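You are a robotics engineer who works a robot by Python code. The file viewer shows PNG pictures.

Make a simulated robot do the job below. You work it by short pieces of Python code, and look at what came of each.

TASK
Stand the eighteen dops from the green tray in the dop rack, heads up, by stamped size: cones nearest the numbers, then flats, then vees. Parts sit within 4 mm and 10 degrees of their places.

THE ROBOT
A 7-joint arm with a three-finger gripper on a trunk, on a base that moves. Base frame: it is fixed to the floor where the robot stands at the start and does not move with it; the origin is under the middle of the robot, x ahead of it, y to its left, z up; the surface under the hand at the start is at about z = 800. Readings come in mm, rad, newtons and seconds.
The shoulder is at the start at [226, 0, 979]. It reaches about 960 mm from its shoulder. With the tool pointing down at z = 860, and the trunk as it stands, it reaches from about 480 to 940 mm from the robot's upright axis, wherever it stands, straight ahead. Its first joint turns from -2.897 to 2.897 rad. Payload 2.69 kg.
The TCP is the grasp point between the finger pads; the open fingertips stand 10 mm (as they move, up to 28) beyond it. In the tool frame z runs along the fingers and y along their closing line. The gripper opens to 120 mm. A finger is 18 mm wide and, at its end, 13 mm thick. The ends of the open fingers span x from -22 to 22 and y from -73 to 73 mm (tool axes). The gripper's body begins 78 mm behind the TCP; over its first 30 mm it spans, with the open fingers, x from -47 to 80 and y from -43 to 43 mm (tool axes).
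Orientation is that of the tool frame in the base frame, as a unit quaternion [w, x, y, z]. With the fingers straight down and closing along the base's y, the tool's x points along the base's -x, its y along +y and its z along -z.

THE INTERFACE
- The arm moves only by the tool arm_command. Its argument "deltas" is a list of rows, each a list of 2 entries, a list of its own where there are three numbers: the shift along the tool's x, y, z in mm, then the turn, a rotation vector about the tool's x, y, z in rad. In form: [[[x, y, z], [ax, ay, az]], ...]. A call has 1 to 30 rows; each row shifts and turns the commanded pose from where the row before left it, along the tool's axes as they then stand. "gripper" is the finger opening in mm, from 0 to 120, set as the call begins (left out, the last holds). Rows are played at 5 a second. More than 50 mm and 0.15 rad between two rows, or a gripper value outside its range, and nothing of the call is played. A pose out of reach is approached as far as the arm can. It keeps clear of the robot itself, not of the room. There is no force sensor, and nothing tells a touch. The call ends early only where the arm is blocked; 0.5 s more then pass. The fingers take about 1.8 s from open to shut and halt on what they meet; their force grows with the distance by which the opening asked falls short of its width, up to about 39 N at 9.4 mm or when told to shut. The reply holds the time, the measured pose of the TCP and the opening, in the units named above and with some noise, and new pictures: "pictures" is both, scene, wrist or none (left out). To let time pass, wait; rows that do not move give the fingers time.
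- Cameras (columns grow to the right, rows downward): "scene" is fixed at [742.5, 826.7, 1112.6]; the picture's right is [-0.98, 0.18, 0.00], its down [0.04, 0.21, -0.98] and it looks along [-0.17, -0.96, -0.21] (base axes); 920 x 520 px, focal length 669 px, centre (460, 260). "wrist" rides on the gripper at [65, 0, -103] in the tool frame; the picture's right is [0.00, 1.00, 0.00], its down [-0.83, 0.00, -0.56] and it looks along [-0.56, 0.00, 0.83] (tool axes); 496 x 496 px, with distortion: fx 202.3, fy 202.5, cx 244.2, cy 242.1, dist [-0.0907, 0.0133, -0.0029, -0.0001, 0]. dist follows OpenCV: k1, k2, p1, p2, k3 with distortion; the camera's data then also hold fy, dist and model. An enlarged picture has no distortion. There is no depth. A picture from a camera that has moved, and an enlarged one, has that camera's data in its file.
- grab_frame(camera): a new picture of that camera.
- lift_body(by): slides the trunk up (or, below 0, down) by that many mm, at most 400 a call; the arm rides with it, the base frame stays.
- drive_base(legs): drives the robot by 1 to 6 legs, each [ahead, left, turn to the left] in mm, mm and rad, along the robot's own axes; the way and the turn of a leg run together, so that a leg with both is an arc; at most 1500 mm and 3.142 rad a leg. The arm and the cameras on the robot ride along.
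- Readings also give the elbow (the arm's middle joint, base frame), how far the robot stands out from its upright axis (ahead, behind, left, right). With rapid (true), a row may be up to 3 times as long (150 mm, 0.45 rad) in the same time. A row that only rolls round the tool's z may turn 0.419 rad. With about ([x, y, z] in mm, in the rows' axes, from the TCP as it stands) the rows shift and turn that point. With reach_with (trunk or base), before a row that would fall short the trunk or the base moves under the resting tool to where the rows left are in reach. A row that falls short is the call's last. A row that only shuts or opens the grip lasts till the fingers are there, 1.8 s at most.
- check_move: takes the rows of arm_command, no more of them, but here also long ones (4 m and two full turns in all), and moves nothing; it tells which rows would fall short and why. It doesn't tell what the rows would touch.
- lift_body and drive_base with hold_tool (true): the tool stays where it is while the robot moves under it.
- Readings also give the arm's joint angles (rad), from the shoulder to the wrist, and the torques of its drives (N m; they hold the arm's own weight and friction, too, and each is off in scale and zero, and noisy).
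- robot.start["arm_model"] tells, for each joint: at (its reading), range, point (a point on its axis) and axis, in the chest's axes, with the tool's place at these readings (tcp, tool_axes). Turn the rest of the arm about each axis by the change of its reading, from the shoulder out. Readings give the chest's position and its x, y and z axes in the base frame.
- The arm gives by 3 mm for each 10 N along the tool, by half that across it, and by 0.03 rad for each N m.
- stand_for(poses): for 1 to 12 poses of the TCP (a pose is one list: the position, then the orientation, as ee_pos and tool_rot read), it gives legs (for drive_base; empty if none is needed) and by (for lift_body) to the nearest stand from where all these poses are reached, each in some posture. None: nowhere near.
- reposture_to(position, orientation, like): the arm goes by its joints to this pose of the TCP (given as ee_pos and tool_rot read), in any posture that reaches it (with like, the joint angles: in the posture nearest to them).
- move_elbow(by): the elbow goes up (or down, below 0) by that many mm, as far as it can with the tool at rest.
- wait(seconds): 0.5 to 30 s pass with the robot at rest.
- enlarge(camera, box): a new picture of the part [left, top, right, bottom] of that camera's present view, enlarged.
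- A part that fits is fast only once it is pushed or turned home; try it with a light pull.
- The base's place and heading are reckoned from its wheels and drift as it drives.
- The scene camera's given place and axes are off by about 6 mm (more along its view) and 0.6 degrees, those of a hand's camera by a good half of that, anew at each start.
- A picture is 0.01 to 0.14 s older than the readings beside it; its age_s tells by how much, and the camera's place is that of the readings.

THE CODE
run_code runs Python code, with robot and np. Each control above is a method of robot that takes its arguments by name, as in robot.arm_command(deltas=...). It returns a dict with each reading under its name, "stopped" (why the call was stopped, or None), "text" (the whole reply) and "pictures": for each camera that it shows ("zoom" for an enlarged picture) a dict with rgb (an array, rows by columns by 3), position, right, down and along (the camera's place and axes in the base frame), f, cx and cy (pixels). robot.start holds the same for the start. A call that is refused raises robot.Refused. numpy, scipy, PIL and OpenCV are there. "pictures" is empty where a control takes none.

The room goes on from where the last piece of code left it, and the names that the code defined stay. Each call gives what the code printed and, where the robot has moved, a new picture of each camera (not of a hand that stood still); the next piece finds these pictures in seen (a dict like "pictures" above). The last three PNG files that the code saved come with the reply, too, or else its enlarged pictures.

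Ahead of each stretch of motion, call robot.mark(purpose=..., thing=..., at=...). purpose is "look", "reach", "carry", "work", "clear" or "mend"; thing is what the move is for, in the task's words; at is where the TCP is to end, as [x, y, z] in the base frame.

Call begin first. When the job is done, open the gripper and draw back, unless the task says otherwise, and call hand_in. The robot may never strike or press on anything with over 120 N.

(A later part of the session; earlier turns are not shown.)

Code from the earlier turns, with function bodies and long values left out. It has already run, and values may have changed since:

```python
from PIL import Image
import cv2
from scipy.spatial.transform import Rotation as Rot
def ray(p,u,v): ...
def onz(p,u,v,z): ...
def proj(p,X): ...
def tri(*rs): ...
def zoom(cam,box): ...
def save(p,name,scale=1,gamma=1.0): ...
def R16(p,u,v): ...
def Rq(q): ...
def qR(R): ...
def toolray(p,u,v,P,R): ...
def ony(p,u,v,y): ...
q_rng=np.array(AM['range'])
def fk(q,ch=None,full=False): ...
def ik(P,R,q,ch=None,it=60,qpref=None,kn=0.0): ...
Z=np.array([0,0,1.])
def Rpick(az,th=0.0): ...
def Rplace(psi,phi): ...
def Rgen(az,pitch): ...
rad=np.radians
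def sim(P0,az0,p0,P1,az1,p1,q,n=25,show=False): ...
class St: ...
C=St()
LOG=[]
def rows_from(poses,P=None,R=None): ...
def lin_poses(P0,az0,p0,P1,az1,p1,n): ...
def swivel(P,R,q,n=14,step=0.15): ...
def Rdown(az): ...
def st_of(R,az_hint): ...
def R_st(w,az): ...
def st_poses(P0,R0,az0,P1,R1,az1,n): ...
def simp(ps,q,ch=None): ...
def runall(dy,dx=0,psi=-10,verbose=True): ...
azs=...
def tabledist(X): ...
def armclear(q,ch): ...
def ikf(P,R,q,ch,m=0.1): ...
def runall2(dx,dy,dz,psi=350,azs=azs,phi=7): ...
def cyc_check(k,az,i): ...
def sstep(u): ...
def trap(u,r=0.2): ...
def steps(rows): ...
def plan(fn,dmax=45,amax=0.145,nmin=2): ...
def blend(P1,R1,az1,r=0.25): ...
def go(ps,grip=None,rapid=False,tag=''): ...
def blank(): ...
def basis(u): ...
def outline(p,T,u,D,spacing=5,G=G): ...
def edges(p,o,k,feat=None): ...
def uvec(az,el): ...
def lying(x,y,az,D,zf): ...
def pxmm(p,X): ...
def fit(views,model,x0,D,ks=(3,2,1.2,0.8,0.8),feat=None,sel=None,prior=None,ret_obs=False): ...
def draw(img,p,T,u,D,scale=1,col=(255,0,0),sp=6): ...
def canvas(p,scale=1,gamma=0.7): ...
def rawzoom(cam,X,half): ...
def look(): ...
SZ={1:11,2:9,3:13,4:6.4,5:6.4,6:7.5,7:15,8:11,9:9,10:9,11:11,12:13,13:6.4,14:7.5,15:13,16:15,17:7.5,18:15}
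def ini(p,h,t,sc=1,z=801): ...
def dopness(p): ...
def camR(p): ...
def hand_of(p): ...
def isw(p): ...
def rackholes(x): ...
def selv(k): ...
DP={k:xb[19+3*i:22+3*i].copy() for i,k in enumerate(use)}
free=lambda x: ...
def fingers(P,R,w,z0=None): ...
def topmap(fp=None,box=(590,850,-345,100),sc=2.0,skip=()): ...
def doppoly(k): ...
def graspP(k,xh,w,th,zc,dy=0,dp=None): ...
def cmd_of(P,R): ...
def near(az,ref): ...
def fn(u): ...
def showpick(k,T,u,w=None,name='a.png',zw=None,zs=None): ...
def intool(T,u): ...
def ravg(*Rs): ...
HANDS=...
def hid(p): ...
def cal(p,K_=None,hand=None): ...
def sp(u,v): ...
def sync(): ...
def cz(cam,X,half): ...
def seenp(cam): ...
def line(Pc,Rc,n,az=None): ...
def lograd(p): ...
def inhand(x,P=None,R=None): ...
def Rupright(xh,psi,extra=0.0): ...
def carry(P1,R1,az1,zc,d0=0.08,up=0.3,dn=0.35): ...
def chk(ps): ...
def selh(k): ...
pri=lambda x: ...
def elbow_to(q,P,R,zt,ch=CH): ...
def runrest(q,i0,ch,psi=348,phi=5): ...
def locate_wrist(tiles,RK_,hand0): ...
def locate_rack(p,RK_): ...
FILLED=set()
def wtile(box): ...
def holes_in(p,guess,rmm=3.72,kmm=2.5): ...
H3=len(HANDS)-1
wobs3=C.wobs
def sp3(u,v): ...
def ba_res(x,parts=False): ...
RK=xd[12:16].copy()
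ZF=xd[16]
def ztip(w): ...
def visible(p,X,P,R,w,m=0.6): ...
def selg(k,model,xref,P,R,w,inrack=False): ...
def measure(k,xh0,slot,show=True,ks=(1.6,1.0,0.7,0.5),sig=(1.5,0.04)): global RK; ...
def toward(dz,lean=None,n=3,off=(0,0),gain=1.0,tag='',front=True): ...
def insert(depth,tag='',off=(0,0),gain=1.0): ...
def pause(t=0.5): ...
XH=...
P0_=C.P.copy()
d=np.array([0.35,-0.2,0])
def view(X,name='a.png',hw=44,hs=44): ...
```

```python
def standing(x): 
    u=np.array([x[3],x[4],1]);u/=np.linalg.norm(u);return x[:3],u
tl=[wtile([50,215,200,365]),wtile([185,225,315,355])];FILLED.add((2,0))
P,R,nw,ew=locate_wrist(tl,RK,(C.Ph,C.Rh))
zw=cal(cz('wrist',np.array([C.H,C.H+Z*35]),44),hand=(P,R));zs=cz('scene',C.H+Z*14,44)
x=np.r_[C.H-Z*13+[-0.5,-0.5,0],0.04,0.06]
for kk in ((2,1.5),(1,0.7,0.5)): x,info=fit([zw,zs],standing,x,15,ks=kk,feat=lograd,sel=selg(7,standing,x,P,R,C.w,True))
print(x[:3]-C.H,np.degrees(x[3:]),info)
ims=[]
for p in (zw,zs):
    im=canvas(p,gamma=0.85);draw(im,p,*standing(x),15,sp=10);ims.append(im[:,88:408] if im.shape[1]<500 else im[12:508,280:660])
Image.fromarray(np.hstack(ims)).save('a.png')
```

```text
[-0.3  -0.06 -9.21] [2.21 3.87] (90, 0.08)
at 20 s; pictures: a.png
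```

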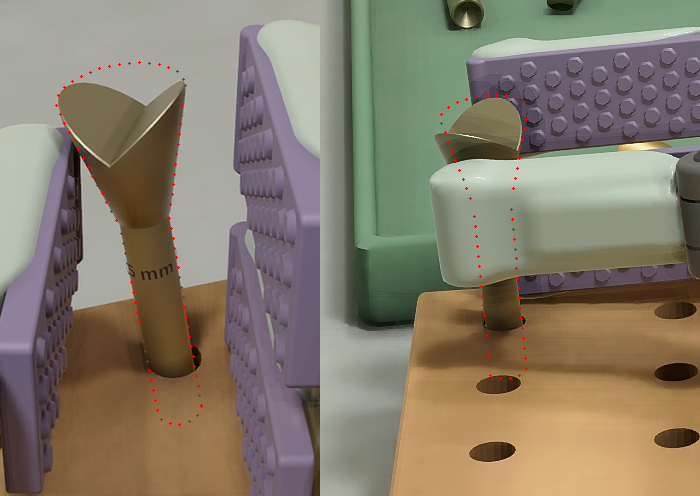

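```python
def boxpts(x0,x1,y0,y1,z0,z1,st=6):
    g=[np.linspace(a,b,max(2,int(abs(b-a)/st)+1)) for a,b in ((x0,x1),(y0,y1),(z0,z1))];X=np.stack(np.meshgrid(*g,indexing='ij'),-1)
    m=np.zeros(X.shape[:3],bool);m[[0,-1]]=True;m[:,[0,-1]]=True;m[:,:,[0,-1]]=True;return X[m]
def handpts(w):
    zt=ztip(w);h=w/2
    f=np.vstack([boxpts(4,22,h,h+13,-20,zt,3),boxpts(-22,-4,h,h+13,-20,zt,3),boxpts(-9,9,-h-13,-h,-20,zt,3),boxpts(-23.5,23.5,h+5,h+22,-34,-16,4),boxpts(-10.5,10.5,-h-22,-h-5,-34,-16,4),boxpts(-22,22,18,36,-80,-34),boxpts(-9,9,-36,-18,-80,-34)])
    b=np.vstack([boxpts(-31,31,-43,43,-138,-78,10),boxpts(-47,-30,-14,14,-126,-88,8),boxpts(55,92,-15,15,-135,-95,10),boxpts(-36,36,-38,38,-270,-138,20)])
    return f,b
STAND={(2,0):15}
def sdbox(X,lo,hi):
    d=np.maximum(np.array(lo)-X,X-np.array(hi));return np.linalg.norm(np.maximum(d,0),axis=1)+np.minimum(d.max(1),0)
def clearance(P,R,w,skip=(),tray=True,held=None):
    f,b=handpts(w);X=P+np.vstack([f,b]+([held] if held is not None else []))@R.T;o={}
    o['table']=X[:,2].min()-802
    o['rack']=sdbox(X,[RK[0]-46,RK[1]-95,790],[RK[0]+46,RK[1]+95,RK[2]]).min()
    if tray: o['tray']=sdbox(X,[590,-350,790],[845,95,819]).min()
    Hs=rackholes(RK);m=99
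    for s_,D in STAND.items():
        if s_ in skip: continue
        d=X-Hs[s_];rr=3.2+(D/2-3.2)*np.clip((d[:,2]-14)/17,0,1)+np.clip(d[:,2],0,33)*0.05
        a=np.linalg.norm(d[:,:2],axis=1)-rr;c=d[:,2]-33;m=min(m,np.where(c>0,np.hypot(np.maximum(a,0),c),a).min())
    o['dops']=m;return o
def pathclear(ps,w,a=0,b=None,**kw):
    cs=[clearance(p,r,w,**kw) for p,r in ps[a:b]];return {k:(round(float(min(c[k] for c in cs)),1),a+int(np.argmin([c[k] for c in cs]))) for k in cs[0]}
def leave(P1,R1,az1,zc=905,back=24,side=1.5,g=(1,1,1)):
    P0_,R0_=C.P.copy(),C.R.copy();w0,a0=st_of(R0_,C.az);w1,a1=st_of(R1,az1)
    h=R0_[:,2].copy();h[2]=0;h/=np.linalg.norm(h);l=np.cross(Z,h)
    def fn(u):
        s=float(trap((u-0.13)/0.87,0.17));b=float(sstep(u/0.22));Pb=P0_-h*back*b+l*side*float(sstep(u/0.08))
        p=Pb+(P1-Pb)*s**g[0];p[2]=P0_[2]+(zc-P0_[2])*float(sstep((u-0.08)/0.3))+(P1[2]-zc)*float(sstep((u-0.7)/0.3))
        return p,R_st(w0+(w1-w0)*s**g[1],a0+(a1-a0)*s**g[2])
    return fn
def simq(ps,q=None):
    q=C.q if q is None else q;Q=[];ch=np.array(C.last['chest position'])
    for p,r in ps: q=ikf(p,r,q,ch);Q.append(q)
    return np.array(Q),ch
def report(ps):
    Q,ch=simq(ps);mg=np.minimum(Q-q_rng[:,0],q_rng[:,1]-Q).min(0)
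    print('  rows',len(ps),'steps',np.round(steps(rows_from(ps)),2),'qend',Q[-1],'armclear',int(min(armclear(q,ch) for q in Q)),int(armclear(Q[-1],ch)),'margin %.2f j%d'%(mg.min(),mg.argmin()+1));return Q
def go(ps,grip=None,rapid=False,tag=''):
    rows=rows_from(ps);kw={};Q,ch=simq(ps);Q=np.vstack([ikf(C.P,C.R,C.q,ch),Q])
    if grip is not None: kw['gripper']=float(grip);C.grip=grip
    if rapid: kw['rapid']=True
    r=robot.arm_command(deltas=rows,**kw)
    for p,R in ps: C.az=st_of(R,C.az)[1]
    C.P,C.R=ps[-1][0].copy(),ps[-1][1].copy()
    C.last=r;C.Pm=np.array(r['ee_pos']);C.Rm=Rq(r['tool_rot']);C.q=np.array(r['joint angles']);C.w=r['width']
    er=Rot.from_matrix(C.Rm@C.R.T).as_rotvec()
    LOG.append(dict(tag=tag,P=C.P.copy(),R=C.R.copy(),Pm=C.Pm,Rm=C.Rm,q=C.q,w=C.w,t=r['t'],ch=r['chest position'],tq=r['joint torques'],Q=Q))
    print(tag,'n',len(rows),'t',r['t'],'STOP '+str(r['stopped']) if r['stopped'] else '','cmd',C.P.round(1),'err',(C.Pm-C.P).round(1),(er*1000).round(),'w',C.w,'elb',int(r['elbow'][2]),'ch',r['chest position'][2],'tq6',r['joint torques'][5])
    if r['stopped'] or np.linalg.norm(C.Pm-C.P)>6: print(r['text']);raise RuntimeError('off path')
    return r
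def sync():
    look();Pc_,Rc_=hand_of(C.W)
    C.Ph=(C.Pm+C.P)/2;C.Rh=ravg(C.Rm,Rc_);HANDS.append(dict(cam=np.array(C.W['position']),P=C.Ph.copy(),R=C.Rh.copy()))
    C.dP=C.Ph-C.P;C.dR=C.Rh@C.R.T;LOG[-1].update(Pc=Pc_,Rc=Rc_)
k=16;Pg,Rg=graspP(k,15.5,21,rad(1.5),0.0);a=near(DP[k][2],rad(azs[k]))
ps,rp=plan(leave(Pg+Z*20,Rg,a));report(ps);print(pathclear(ps,21,2,-2));print([(p-C.P).round(1).tolist() for p,_ in ps[:6]]);print(chk(ps))
robot.mark(purpose='reach',thing='15 mm flat dop',at=Pg.tolist())
go(ps,grip=22.5,rapid=rp,tag='hover16');sync()
def pickfit(k,show=True,freez=False):
    T,u=lying(*DP[k],SZ[k],ZF);zw=cz('wrist',T+26*u,48);zs=cz('scene',T+26*u+Z*6,30)
    md=lambda x:lying(x[0],x[1],x[2],SZ[k],ZF);x=DP[k].copy()
    for kk in ((3.5,2.2),(1.2,0.8)):
        sg=selg(k,md,x,C.Ph,C.Rh,C.w)
        x,info=fit([zw,zs],md,x,SZ[k],ks=kk,sel=lambda p,o:sg(p,o)&((o[:,0]>3)|(not isw(p))))
    print('  D',k,'moved',(x-DP[k])*[1,1,57.3],info,'in tool',intool(*md(x))[:2]);DP[k]=x
    if show:
        ims=[]
        for p in (zw,zs):
            im=canvas(p,gamma=0.65);draw(im,p,*md(x),SZ[k],col=(255,255,0),sp=10);ims.append(im[:,68:428] if im.shape[1]<500 else im[12:508,200:720])
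        Image.fromarray(np.hstack(ims)).save('a.png')
pickfit(16)
z=zoom('scene',[275,355,395,423]);save(z['rgb'][:,:600],'b.png',1,0.85)
```

```text
rows 29 steps [13.    0.14] qend [-0.91  1.93  1.67  1.93  1.29  1.35  1.96] armclear 61 287 margin 0.16 j2
{'table': (13.7, 2), 'rack': (1.6, 2), 'tray': (11.6, 26), 'dops': (2.4, 2)}
[[-1.4, 0.9, 0.0], [-5.2, 2.6, 0.0], [-10.4, 3.8, 0.9], [-15.8, 4.9, 5.1], [-20.7, 4.3, 11.7], [-23.9, 1.2, 20.0]]
every row is in reach
hover16 n 29 t 26.2  cmd [696.  -26.1 851. ] err [-0.6  0.2  0.2] [-2. -4.  0.] w 22.2 elb 1128 ch 1033.0 tq6 -0.06
  D 16 moved [-0.02  0.37  0.61] (258, 0.19) in tool (array([-34.19,   0.33,  44.58]), array([15.48, -0.14, 38.88]))
at 26 s; pictures: scene, wrist, a.png, b.png
```

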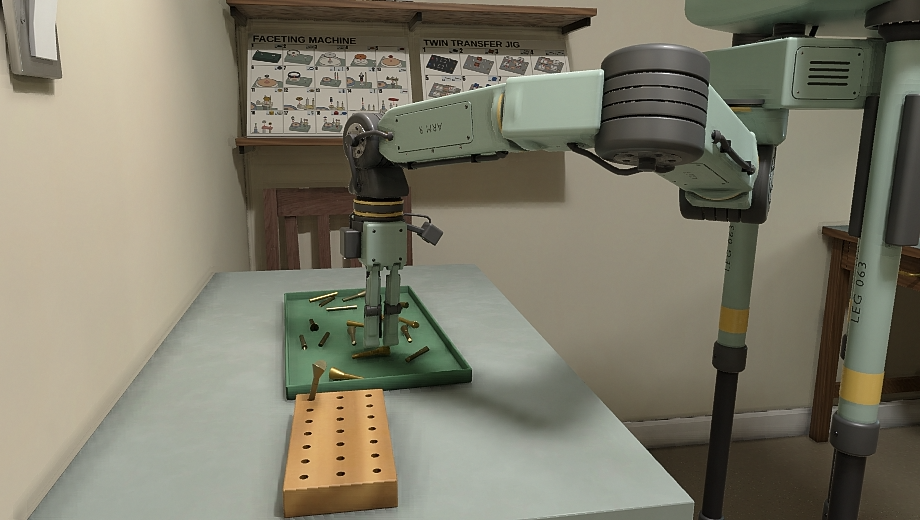

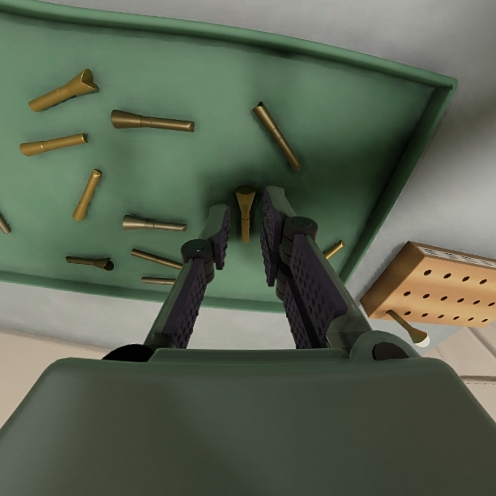

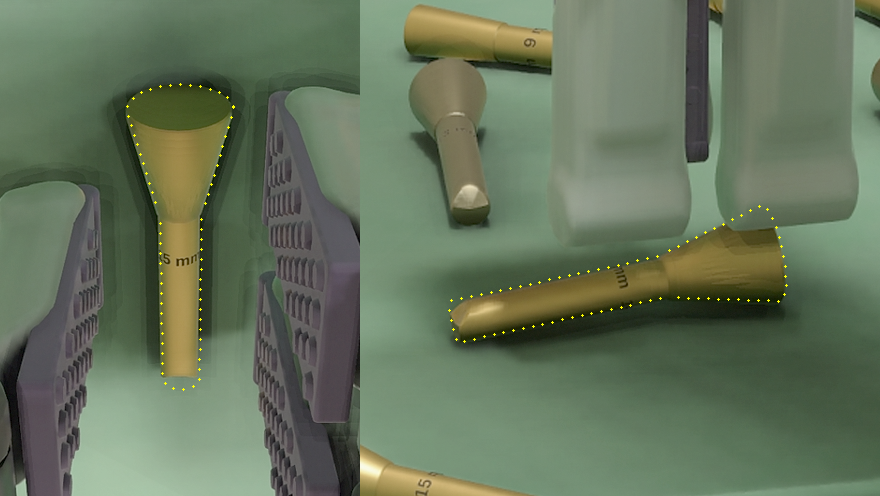

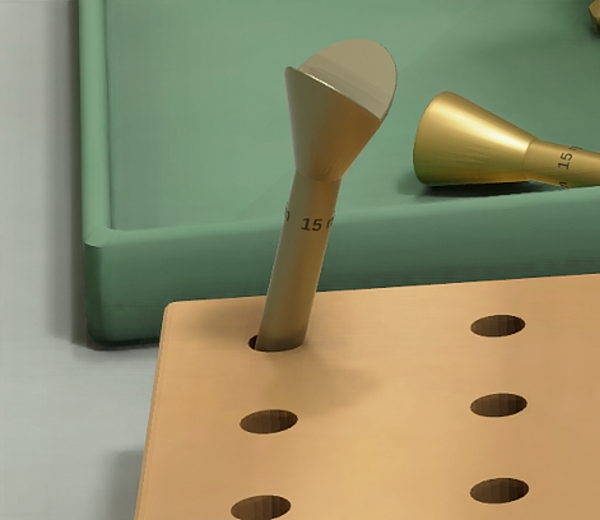

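```python
H7=rackholes(RK)[(2,0)]
zl=cz('wrist',np.array([[702,160,814],[702,230,814.]]),42)
zw=cz('wrist',H7+Z*20,42);zs=cz('scene',H7+Z*18,36)
x=np.r_[H7-Z*9+[1,0,0],-0.2,0.05]
for kk in ((2.5,1.5),(1,0.7,0.5)): x,info=fit([zw,zs],standing,x,15,ks=kk,feat=lograd,sel=lambda p,o:(o[:,0]>11)&(o[:,0]<42))
print(x[:3]-H7,np.degrees(np.arctan(x[3:])),info);X7=x
ims=[np.ascontiguousarray(np.rot90(canvas(zl,gamma=0.8),2))]
for p in (zw,zs):
    im=canvas(p,gamma=0.85);draw(im,p,*standing(x),15,sp=10);ims.append(im[:,48:448] if im.shape[1]<500 else im[12:508,280:660])
Image.fromarray(np.hstack(ims)).save('a.png')
p=cal(wobs3[1][0],hand=(HANDS[H3]['P']+[-0.24,-0.33,-0.21],HANDS[H3]['R']));Hh=rackholes(RK)[(0,0)];c=proj(p,Hh)[0].round().astype(int)
im=cv2.resize(canvas(p,gamma=0.6)[c[1]-40:c[1]+40,c[0]-40:c[0]+40],None,fx=5,fy=5,interpolation=cv2.INTER_CUBIC)
th=np.linspace(0,2*np.pi,36,endpoint=False);ring=np.stack([np.cos(th),np.sin(th),0*th],1)
for dz,col in ((12,(255,0,0)),(14,(0,255,0)),(16,(0,0,255))):
    for q in proj(p,Hh+ring*3.72-Z*dz): cv2.circle(im,tuple(((q-c+40.5)*5-.5).round().astype(int).tolist()),1,col,-1)
Image.fromarray(im).save('b.png')
```

```text
[ 1.16  0.21 -6.5 ] [-14.36   7.05] (181, 0.11)
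at 26 s; pictures: a.png, b.png
```

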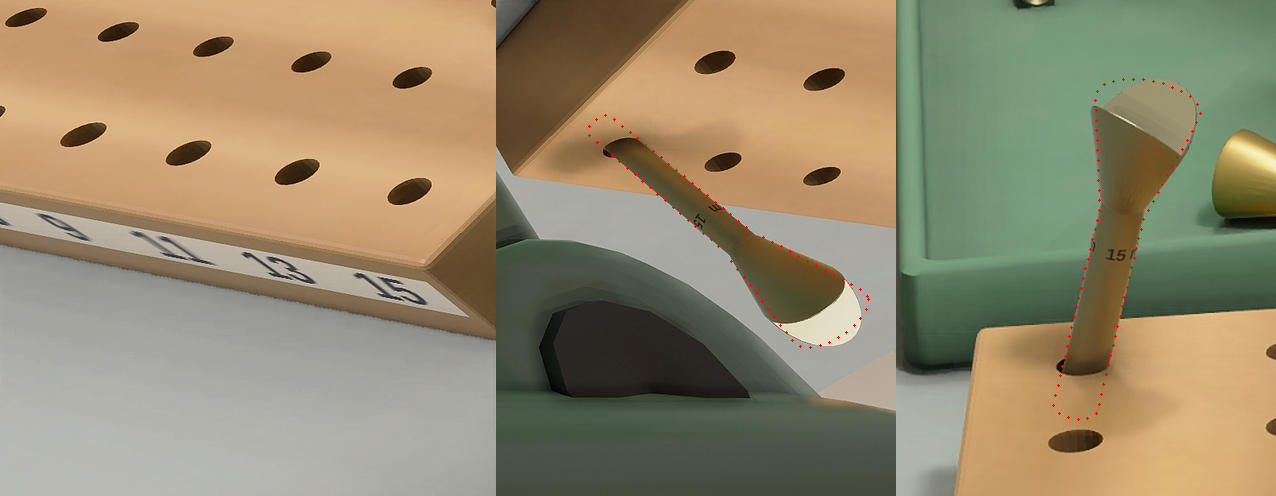

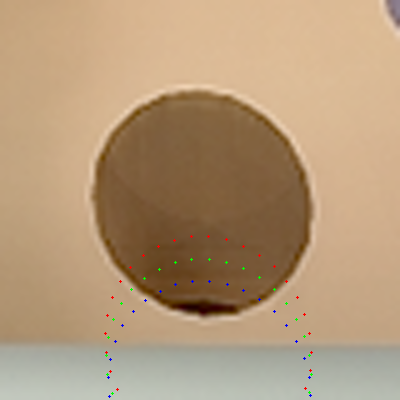

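```python
T,u=standing(X7);ld=np.arctan2(u[1],u[0]);a=near(ld+np.pi/2,C.az);print(np.degrees(a),T+50*u-H7)
Pm_=H7+Z*(27+26);Rm_=Rdown(a)
ps,rp=plan(carry(Pm_,Rm_,a,908,d0=0.05,up=0.45,dn=0.3),dmax=30,nmin=12)
f0=carry(Pm_,Rm_,a,908,d0=0.05,up=0.4,dn=0.3);f1_=carry(Pm_,Rm_,a,908,d0=0.03)
def fn(u):
    p,R=f1_(min(1,u/0.8));p[2]=f0(u)[0][2];return p,R
ps,rp=plan(fn,dmax=30,nmin=14);report(ps);print([(p-H7).round().tolist() for p,_ in ps[-6:]])
robot.mark(purpose='mend',thing='15 mm vee dop',at=Pm_.tolist())
go(ps,grip=52,tag='over7');sync()
zw=cz('wrist',H7+Z*25,60);zs=cz('scene',H7+Z*25,45)
Image.fromarray(np.hstack([canvas(zw,gamma=0.8),canvas(zs,gamma=0.85)[12:508,200:720]])).save('a.png')
```

```text
244.2294992916681 [-11.15   6.15  41.6 ]
  rows 14 steps [26.23  0.1 ] qend [-1.02  1.86  1.68  1.49  1.27  1.49  1.58] armclear 292 308 margin 0.26 j2
[[-11.0, -25.0, 82.0], [-3.0, -8.0, 82.0], [-0.0, -0.0, 76.0], [0.0, 0.0, 66.0], [0.0, 0.0, 57.0], [0.0, 0.0, 53.0]]
over7 n 14 t 29.3  cmd [776.9 152.7 879. ] err [0.3 0.3 0.2] [-4. -0. -4.] w 51.9 elb 1130 ch 1033.0 tq6 -0.12
at 29 s; pictures: scene, wrist, a.png
```

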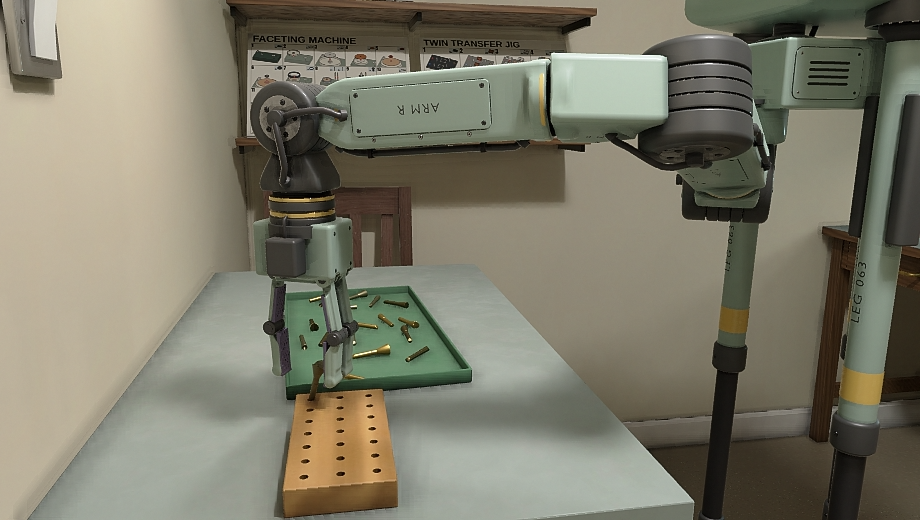

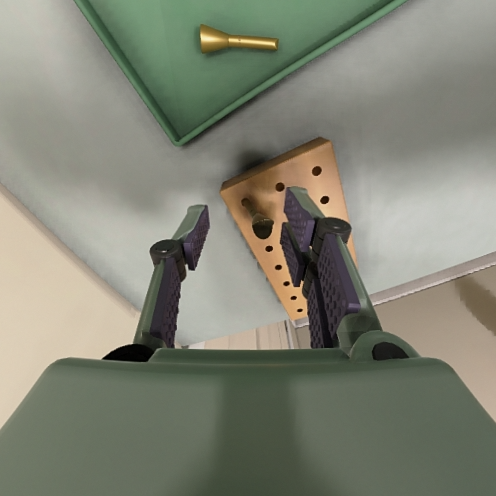

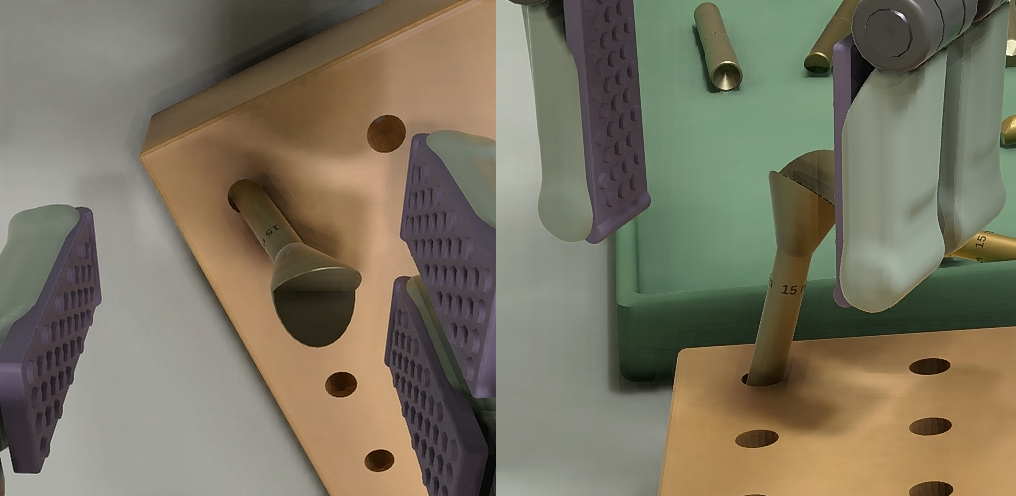

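```python
go([(C.P.copy(),C.R.copy())],grip=14.5,tag='right7');sync()
zw=cz('wrist',H7+Z*25,50);zs=cz('scene',H7+Z*20,36)
Image.fromarray(np.hstack([canvas(zw,gamma=0.8),canvas(zs,gamma=0.85)[12:508,200:720]])).save('a.png')
```

```text
right7 n 1 t 30.3  cmd [776.9 152.7 879. ] err [-0.1  0.3  0.2] [-3. -2. -4.] w 14.0 elb 1131 ch 1033.0 tq6 -0.12
at 30 s; pictures: scene, wrist, a.png
```

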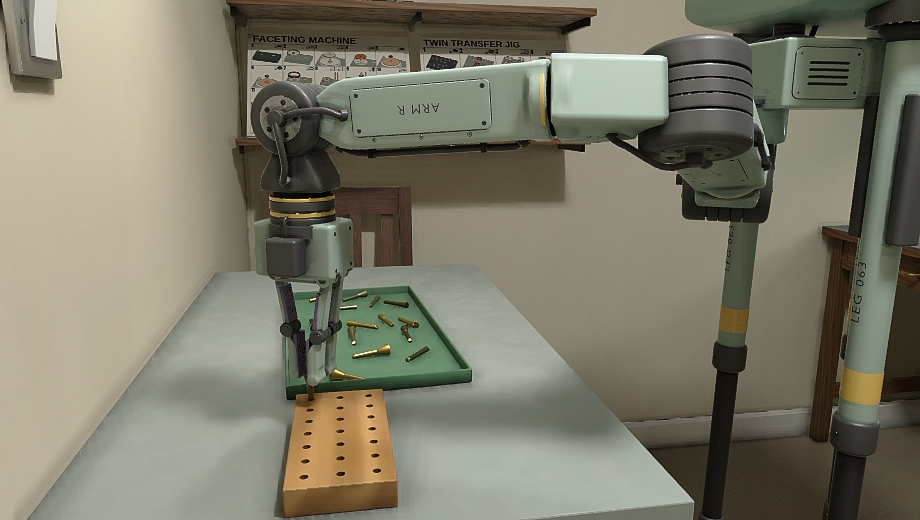

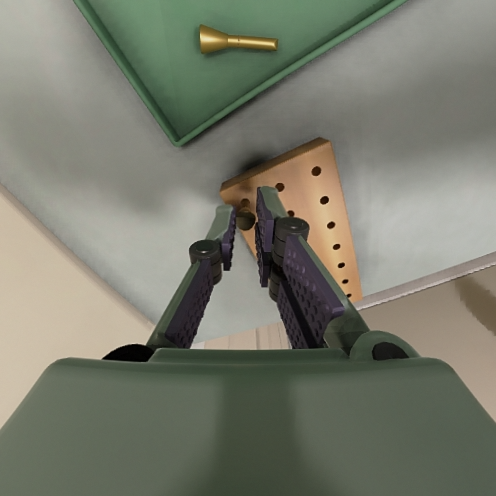

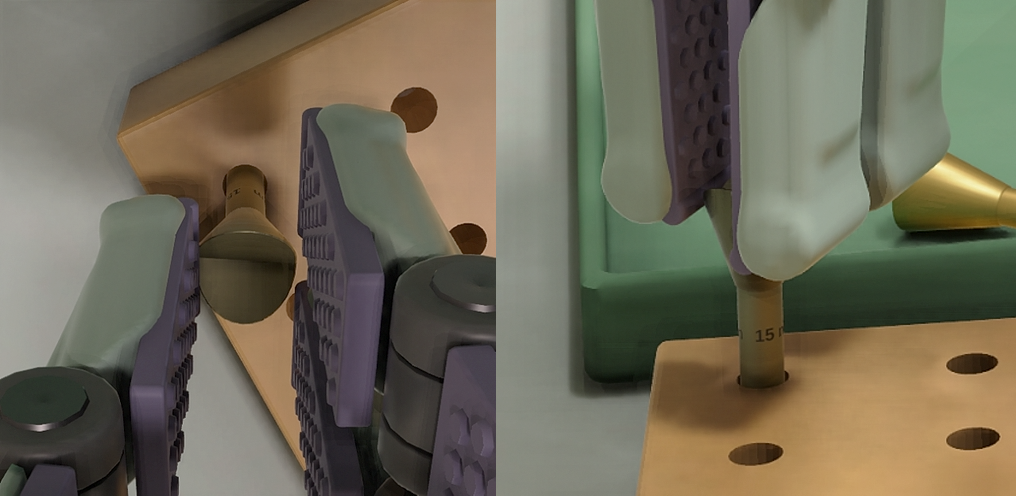

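```python
def reach_down(Pg,Rg,a,zc,up=0.3,dn=0.4,end=0.78,d0=0.12):
    "lift, cross, and come down on the place from straight above"
    P0_,R0_=C.P.copy(),C.R.copy();w0,a0=st_of(R0_,C.az);w1,a1=st_of(Rg,a)
    def fn(u):
        s=float(trap((u-d0)/(end-d0),0.25));p=P0_+(Pg-P0_)*s
        p[2]=P0_[2]+(zc-P0_[2])*float(sstep(u/up))+(Pg[2]-zc)*float(sstep((u-1+dn)/dn))
        return p,R_st(w0+(w1-w0)*s,a0+(a1-a0)*s)
    return fn
k=16;T,u=lying(*DP[k],15,ZF);zs=cz('scene',T+26*u,30)
x,info=fit([zs],lambda x:lying(x[0],x[1],x[2],15,ZF),DP[k],15,ks=(2,1.2,0.8));print((x-DP[k])*[1,1,57.3],info)
Pg,Rg=graspP(k,13.5,22.5,rad(1.5),-0.3);a=near(DP[k][2],rad(azs[k]))
ps,rp=plan(reach_down(Pg,Rg,a,900,up=0.25,dn=0.45),dmax=32,nmin=14);report(ps);print([(p-Pg).round().tolist() for p,_ in ps[-7:]],[(p-C.P).round().tolist() for p,_ in ps[:4]])
robot.mark(purpose='reach',thing='15 mm flat dop',at=Pg.tolist())
go(ps,grip=22.5,tag='down16');sync();pickfit(16)
```

```text
[-0.01  0.44  0.93] (140, 0.07)
  rows 14 steps [28.49  0.13] qend [-0.91  1.8   1.65  1.94  1.4   1.41  1.91] armclear 267 267 margin 0.28 j2
[[21.0, 46.0, 69.0], [10.0, 21.0, 62.0], [2.0, 5.0, 48.0], [0.0, -0.0, 32.0], [0.0, -0.0, 17.0], [0.0, -0.0, 5.0], [0.0, -0.0, 0.0]] [[0.0, 0.0, 4.0], [-0.0, -1.0, 13.0], [-5.0, -10.0, 20.0], [-14.0, -30.0, 21.0]]
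down16 n 14 t 33.4  cmd [694.1 -26.5 830.8] err [-0.3 -1.6  1.3] [-1. -2.  2.] w 21.8 elb 1115 ch 1034.1 tq6 -0.25
  D 16 moved [-0.32 -0.22  0.14] (169, 0.16) in tool (array([-36.37,   0.5 ,  24.98]), array([13.3 ,  0.56, 19.27]))
at 33 s; pictures: scene, wrist, a.png
```

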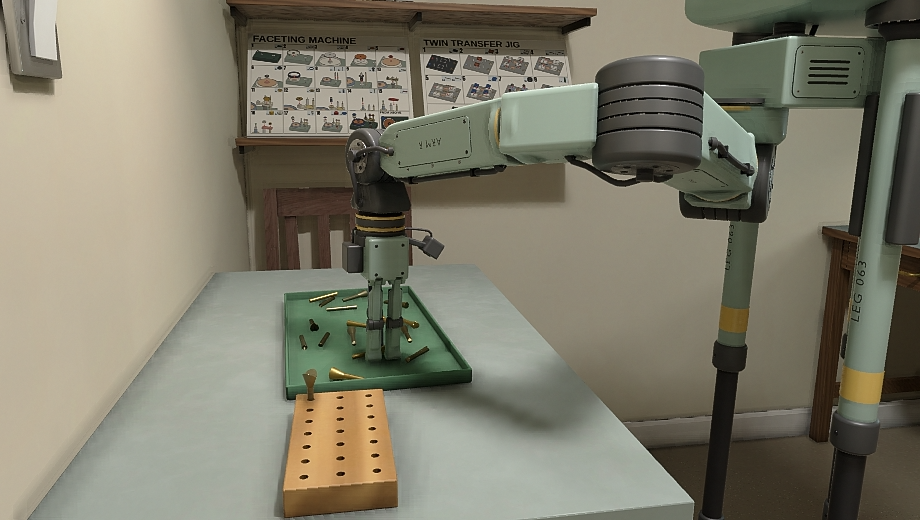

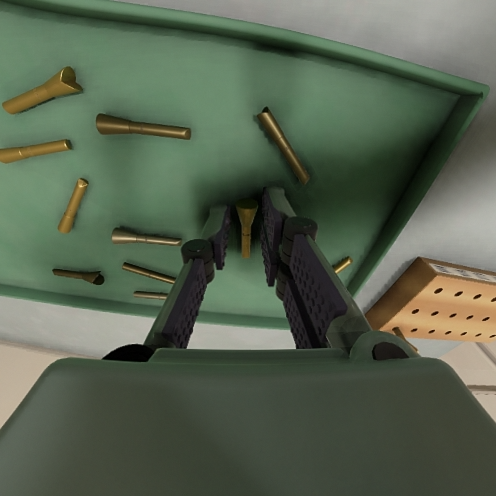

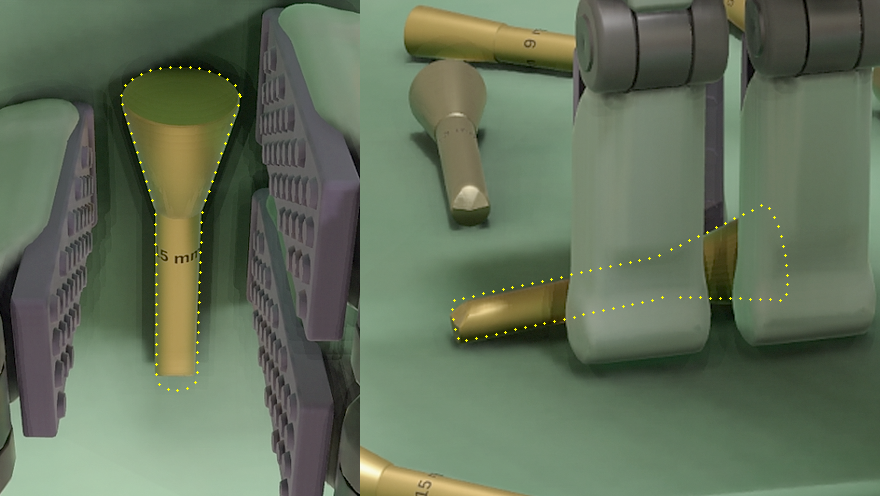

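```python
def heldpts(xh,D):
    u=np.array([1,xh[3],xh[4]]);u/=np.linalg.norm(u);return np.array([xh[:3]+u*s for s in np.arange(0,16,3)])-[0,0,0]
def carry2(P1,R1,az1,zc=900,g=(1,1,1),end=0.9):
    P0_,R0_=C.P.copy(),C.R.copy();w0,a0=st_of(R0_,C.az);w1,a1=st_of(R1,az1)
    def fn(u):
        s=float(trap((u-0.08)/(end-0.08),0.2));p=P0_+(P1-P0_)*s**g[0]
        p[2]=P0_[2]+(zc-P0_[2])*float(sstep(u/0.3))+(P1[2]-zc)*float(sstep((u-0.72)/0.28))
        return p,R_st(w0+(w1-w0)*s**g[1],a0+(a1-a0)*s**g[2])
    return fn
def close(k,ask):
    go([(C.P.copy(),C.R.copy())],grip=ask,tag='close%d'%k);sync()
def guess_inhand(k,w):
    Tt,Ht,ut=intool(*lying(*DP[k],SZ[k],ZF));R=SZ[k]/2
    sl=(R-3.175)/(Ht[0]+22);return np.array([Tt[0],w/2-3.175+sl*(-22-Tt[0])+0.2,Tt[2],-sl,ut[2]/ut[0]])
def fit_held(k,xh0,show='b.png'):
    "the dop in the closed fingers, still on the tray floor"
    md=lambda x:inhand(x);T,u=md(xh0);zw=cz('wrist',T+27*u,42);zs=cz('scene',T+22*u,28)
    pri=lambda x:0.25*np.array([(x[0]-xh0[0])/0.7,(x[2]-xh0[2])/0.5,(x[4]-xh0[4])/0.015]);xh=xh0.copy()
    for kk in ((1.8,1.2),(0.8,0.6)):
        sg=selg(k,md,xh,C.Ph,C.Rh,C.w);xh,info=fit([zw],md,xh,SZ[k],ks=kk,sel=lambda p,o:sg(p,o)&(o[:,0]>3),prior=pri)
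    print('  held',xh.round(3).tolist(),info)
    ims=[]
    for p in (zw,zs):
        im=canvas(p,gamma=0.65);draw(im,p,*md(xh),SZ[k],col=(255,255,0),sp=10);ims.append(im[:,108:388] if im.shape[1]<500 else im[60:440,240:680])
    ims[1]=cv2.resize(ims[1],(574,496));Image.fromarray(np.hstack(ims)).save(show);return xh
def to_rack(k,xh,slot,psi=348,extra=0.0,dz=12,g=(1,1,1),run=True,name=''):
    Hh=rackholes(RK)[slot];Rp=Rupright(xh,rad(psi),rad(extra));Pp=Hh+Z*dz-Rp@xh[:3]-np.array([-0.2,0.6,-0.4])
    ps,rp=plan(carry2(Pp,Rp,rad(psi),g=g));Q=report(ps)
    qe,ch=simq([(Pp-Z*(dz+13)*f,Rp) for f in (0.5,1)],Q[-1]);ac=armclear(qe[-1],ch)
    pc=pathclear(ps,C.w,4,None,held=heldpts(xh,SZ[k]));print('  path',pc,'final armclear',int(ac),'final',{a:round(float(b),1) for a,b in clearance(Pp-Z*(dz+12),Rp,SZ[k]+6,tray=False).items()})
    t=chk(ps)
    if t!='every row is in reach': print(t);return
    if not run or ac<54 or min(v[0] for v in pc.values())<1.5: print('not run');return
    robot.mark(purpose='carry',thing=name,at=(Pp-Z*(dz+12)).tolist());go(ps,rapid=rp,tag='carry%d'%k);sync();return True
def meas(k,xh,slot,**kw):
    xh=measure(k,xh,slot,**kw);LOG[-1].update(Pv=C.Pv.copy(),Rv=C.Rv.copy());print('  vis-cmd',C.Pv-C.P,(Rot.from_matrix(C.Rv@C.R.T).as_rotvec()*1000).round(1));return xh
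k=16;x0=guess_inhand(k,13.5);close(k,9);XH=fit_held(k,x0)
if 11<C.w<15.5 and to_rack(k,XH,(1,0),extra=0.5,name='15 mm flat dop'): XH=meas(k,XH,(1,0))
```

```text
close16 n 1 t 34.2  cmd [694.1 -26.5 830.8] err [0.8 1.3 0.6] [ 1.  0. -0.] w 14.0 elb 1115 ch 1034.0 tq6 -0.84
  held [-36.485, -0.999, 24.675, 0.011, -0.122] (87, 0.07)
  rows 30 steps [12.43  0.16] qend [-1.94  0.86  1.68  2.28  2.31  0.5  -0.11] armclear 89 89 margin 0.17 j4
  path {'table': (36.4, 29), 'rack': (12.4, 29), 'tray': (24.5, 4), 'dops': (16.7, 29)} final armclear 70 final {'table': 16.4, 'rack': 2.7, 'dops': 12.9}
carry16 n 30 t 40.3  cmd [727.7 155.7 877.8] err [ 0.5 -0.6  1. ] [ 3. -0.  1.] w 14.0 elb 788 ch 1032.8 tq6 -1.55
  rack [746.99 230.72] -0.0010 20 0.11 | hand-vis [ 0.01 -0.63  0.03] 16 0.1 | xh [-36.521, -1.238, 25.34, 0.014, -0.113] (194, 0.13)
  tail-hole [ 1.17 -1.38 12.81] lean deg [ 0.94 -0.4 ]
  vis-cmd [ 0.28 -0.91  0.53] [ 0.3 -0.3  0.7]
at 40 s; pictures: scene, wrist, b.png, a.png
```

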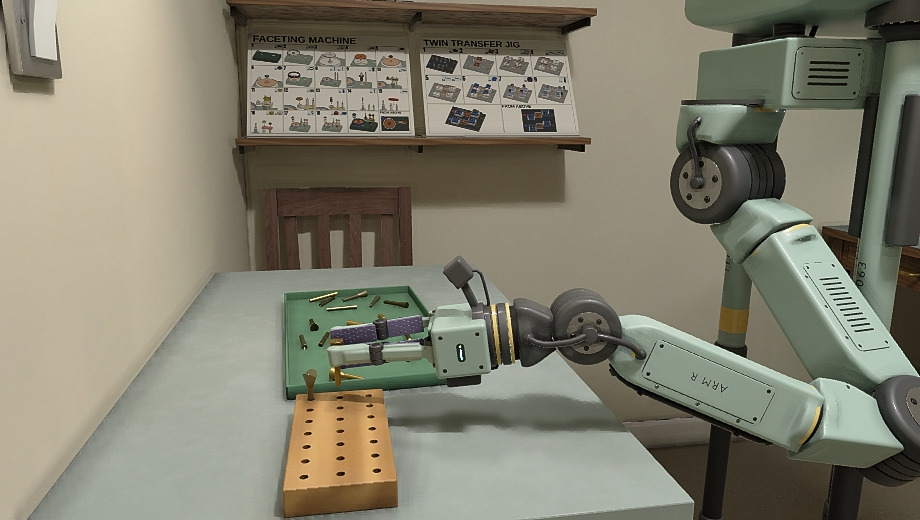

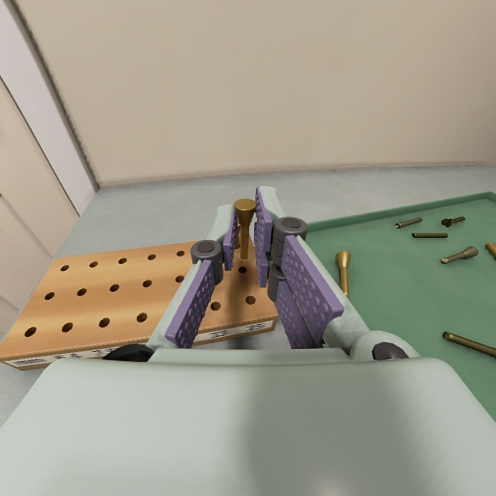

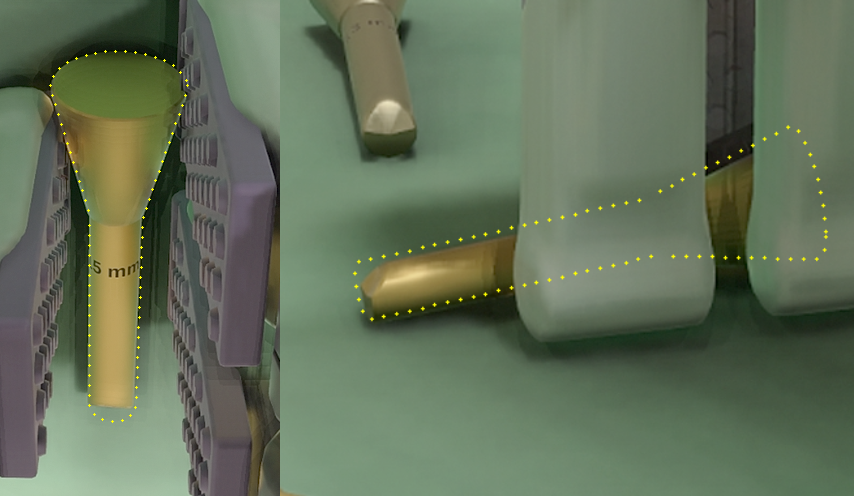

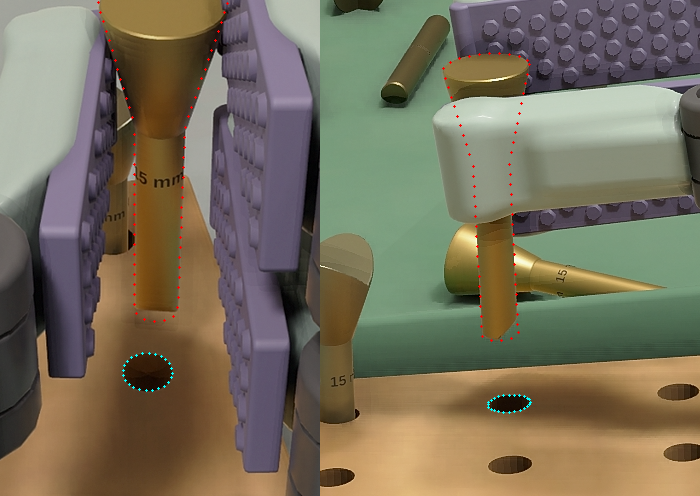

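```python
def lower(dz,lean=None,off=(0,0),n=4,rest=1,tag=''):
    dR=np.eye(3)
    if lean is not None:
        ut=np.array([np.tan(rad(lean[0])),np.tan(rad(lean[1])),1]);ut/=np.linalg.norm(ut);dR=Rot.from_rotvec(np.cross(C.u,ut)).as_matrix()
    d=C.H+np.array([off[0],off[1],dz])-C.T;arm=C.Pv-C.T;P0_,R0_=C.P.copy(),C.R.copy();rv=Rot.from_matrix(dR).as_rotvec();ps=[]
    for i in range(1,n+1):
        u=i/n;sl=min(1,i/max(1,n-2));sz=1-(1-u)**1.8;Rs=Rot.from_rotvec(rv*sl).as_matrix()
        ps.append((P0_+np.r_[d[:2]*sl,d[2]*sz]+Rs@arm-arm,Rs@R0_))
    go(ps+[ps[-1]]*rest,tag=tag);sync()
lower(1.5,lean=(0.9,0),off=(-0.2,0),tag='near16')
XH=meas(16,XH,(1,0),ks=(1.2,0.8,0.6,0.5),sig=(0.5,0.02))
```

```text
near16 n 5 t 41.4  cmd [726.3 157.3 866.5] err [-0.9 -0.3  0.7] [0. 0. 0.] w 14.0 elb 793 ch 1032.8 tq6 -1.47
  rack [746.99 230.72] -0.0010 20 0.12 | hand-vis [ 0.48 -0.56  0.28] 14 0.14 | xh [-37.274, -1.263, 25.656, 0.017, -0.113] (206, 0.12)
  tail-hole [-0.31  0.06  0.8 ] lean deg [ 1.   -0.02]
  vis-cmd [ 0.05 -0.72  0.66] [-1.9  2.1  0.7]
at 41 s; pictures: scene, wrist, a.png
```

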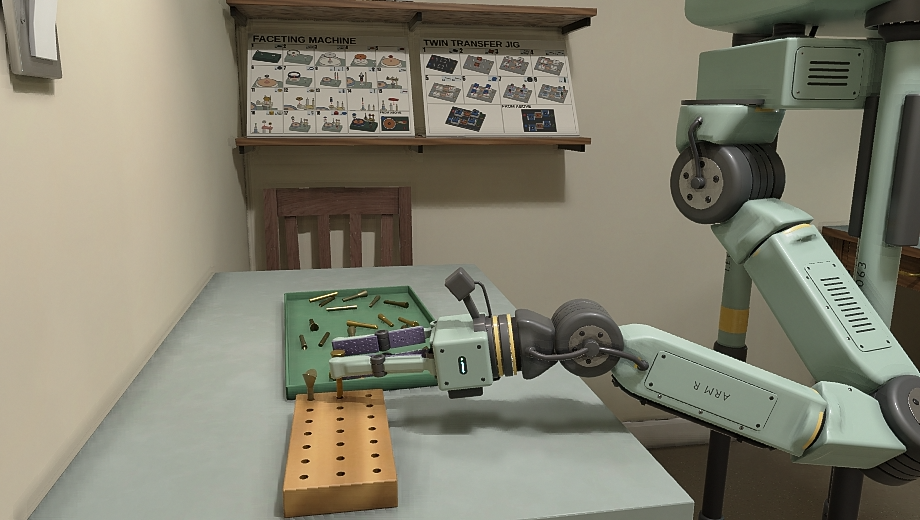

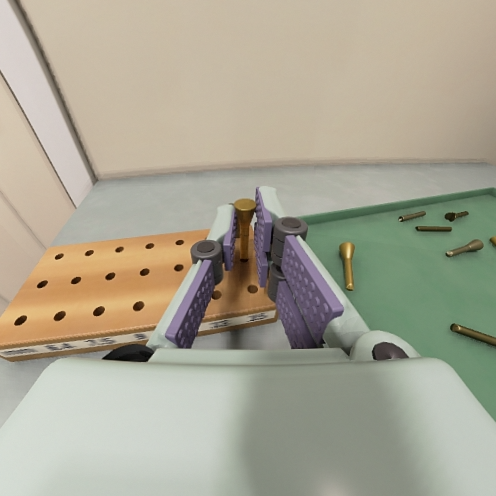

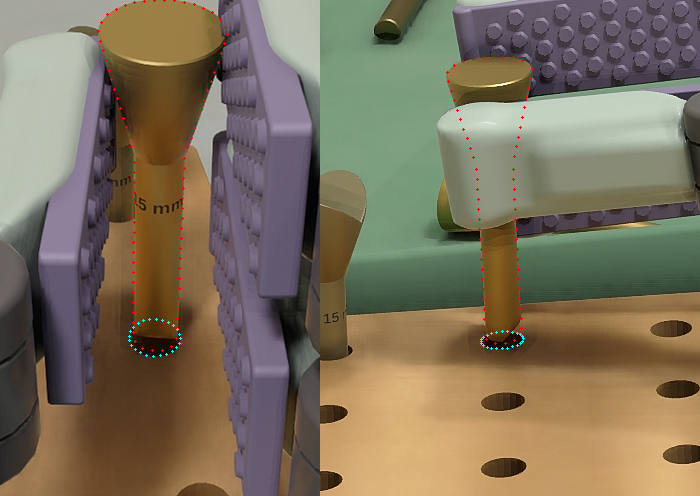

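```python
def tq6(): return C.last['joint torques'][5]
def ease(k,depth=2.2,off=(-0.2,0),dead=0.25):
    e=np.array([C.H[0]+off[0]-C.T[0],C.H[1]+off[1]-C.T[1],0]);n=np.linalg.norm(e);h=C.T[2]-C.H[2];P0_=C.P.copy();t0=np.array(C.last['joint torques'])
    if n<dead: e*=0
    zs=([0.15*h,0.4*h] if n>=dead else [])+list(np.linspace(0.4*h,h+depth,4)[1:])
    go([(P0_+e*(0.7 if i==0 and n>=dead else 1)-Z*z,C.R) for i,z in enumerate(zs)],tag='ease%d'%k);sync();C.depth=depth
    dt=np.array(C.last['joint torques'])-t0;print('  dtq',dt);C.t0=t0
    return abs(dt[5])<0.3
def deeper(k,depth,e=(0,0)):
    P0_=C.P.copy();d=depth-C.depth;e=np.array([e[0],e[1],0.])
    go([(P0_+e*min(1,2*f)-Z*d*f,C.R) for f in (0.2,0.5,0.82,1.0)],tag='deep%d'%k);sync();C.depth=depth
    dt=np.array(C.last['joint torques'])-C.t0;print('  dtq',dt);return abs(dt[5])<0.45
def release(k,slot,w,name):
    robot.mark(purpose='clear',thing=name,at=C.P.tolist())
    go([(C.P.copy(),C.R.copy())],grip=w,tag='open%d'%k);sync();FILLED.add(slot);STAND[slot]=SZ[k];DP.pop(k,None);return seated(k,slot)
def seated(k,slot,d0=17.5):
    Hh=rackholes(RK)[slot];tl=[wtile([50,215,200,365]),wtile([185,225,315,355])];P,R,nw,ew=locate_wrist(tl,RK,(C.Ph,C.Rh))
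    zw=cal(cz('wrist',np.array([Hh,Hh+Z*33]),44),hand=(P,R));zs=cz('scene',Hh+Z*16,44);x=np.r_[Hh-Z*d0,0,0]
    for kk in ((2,1.5),(1,0.7,0.5)): x,info=fit([zw,zs],standing,x,SZ[k],ks=kk,feat=lograd,sel=selg(k,standing,x,P,R,C.w,True),prior=lambda x:0.1*np.r_[(x[:2]-Hh[:2])/0.5,(x[2]-Hh[2]+d0)/4])
    print('  seated',x[:3]-Hh,np.degrees(x[3:]),info);ims=[]
    for p in (zw,zs):
        im=canvas(p,gamma=0.85);draw(im,p,*standing(x),SZ[k],sp=10);ims.append(im[:,88:408] if im.shape[1]<500 else im[12:508,280:660])
    Image.fromarray(np.hstack(ims)).save('a.png');return x
k=16
if ease(k) and deeper(k,12.3): release(k,(1,0),25,'15 mm flat dop')
else: XH=meas(k,XH,(1,0))
```

```text
ease16 n 3 t 42.3  cmd [726.3 157.3 863.5] err [ 0.6 -0.8  0.1] [ 0.  4. -2.] w 14.0 elb 790 ch 1032.8 tq6 -1.57
  dtq [-0.86 -0.35  0.43 -0.17  0.11 -0.1   0.09]
deep16 n 4 t 43.4  cmd [726.3 157.3 853.4] err [-1.4 -0.5 -0.3] [1. 3. 0.] w 14.0 elb 789 ch 1032.8 tq6 -1.6
  dtq [-1.05 -0.64  0.4  -0.19 -0.06 -0.13  0.05]
open16 n 1 t 44.2  cmd [726.3 157.3 853.4] err [-1.4 -0.4 -0.4] [ 2. -0. -1.] w 24.5 elb 789 ch 1032.8 tq6 -1.46
  seated [  0.57   0.14 -18.21] [-3.57  0.72] (140, 0.07)
at 44 s; pictures: scene, wrist, a.png
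```

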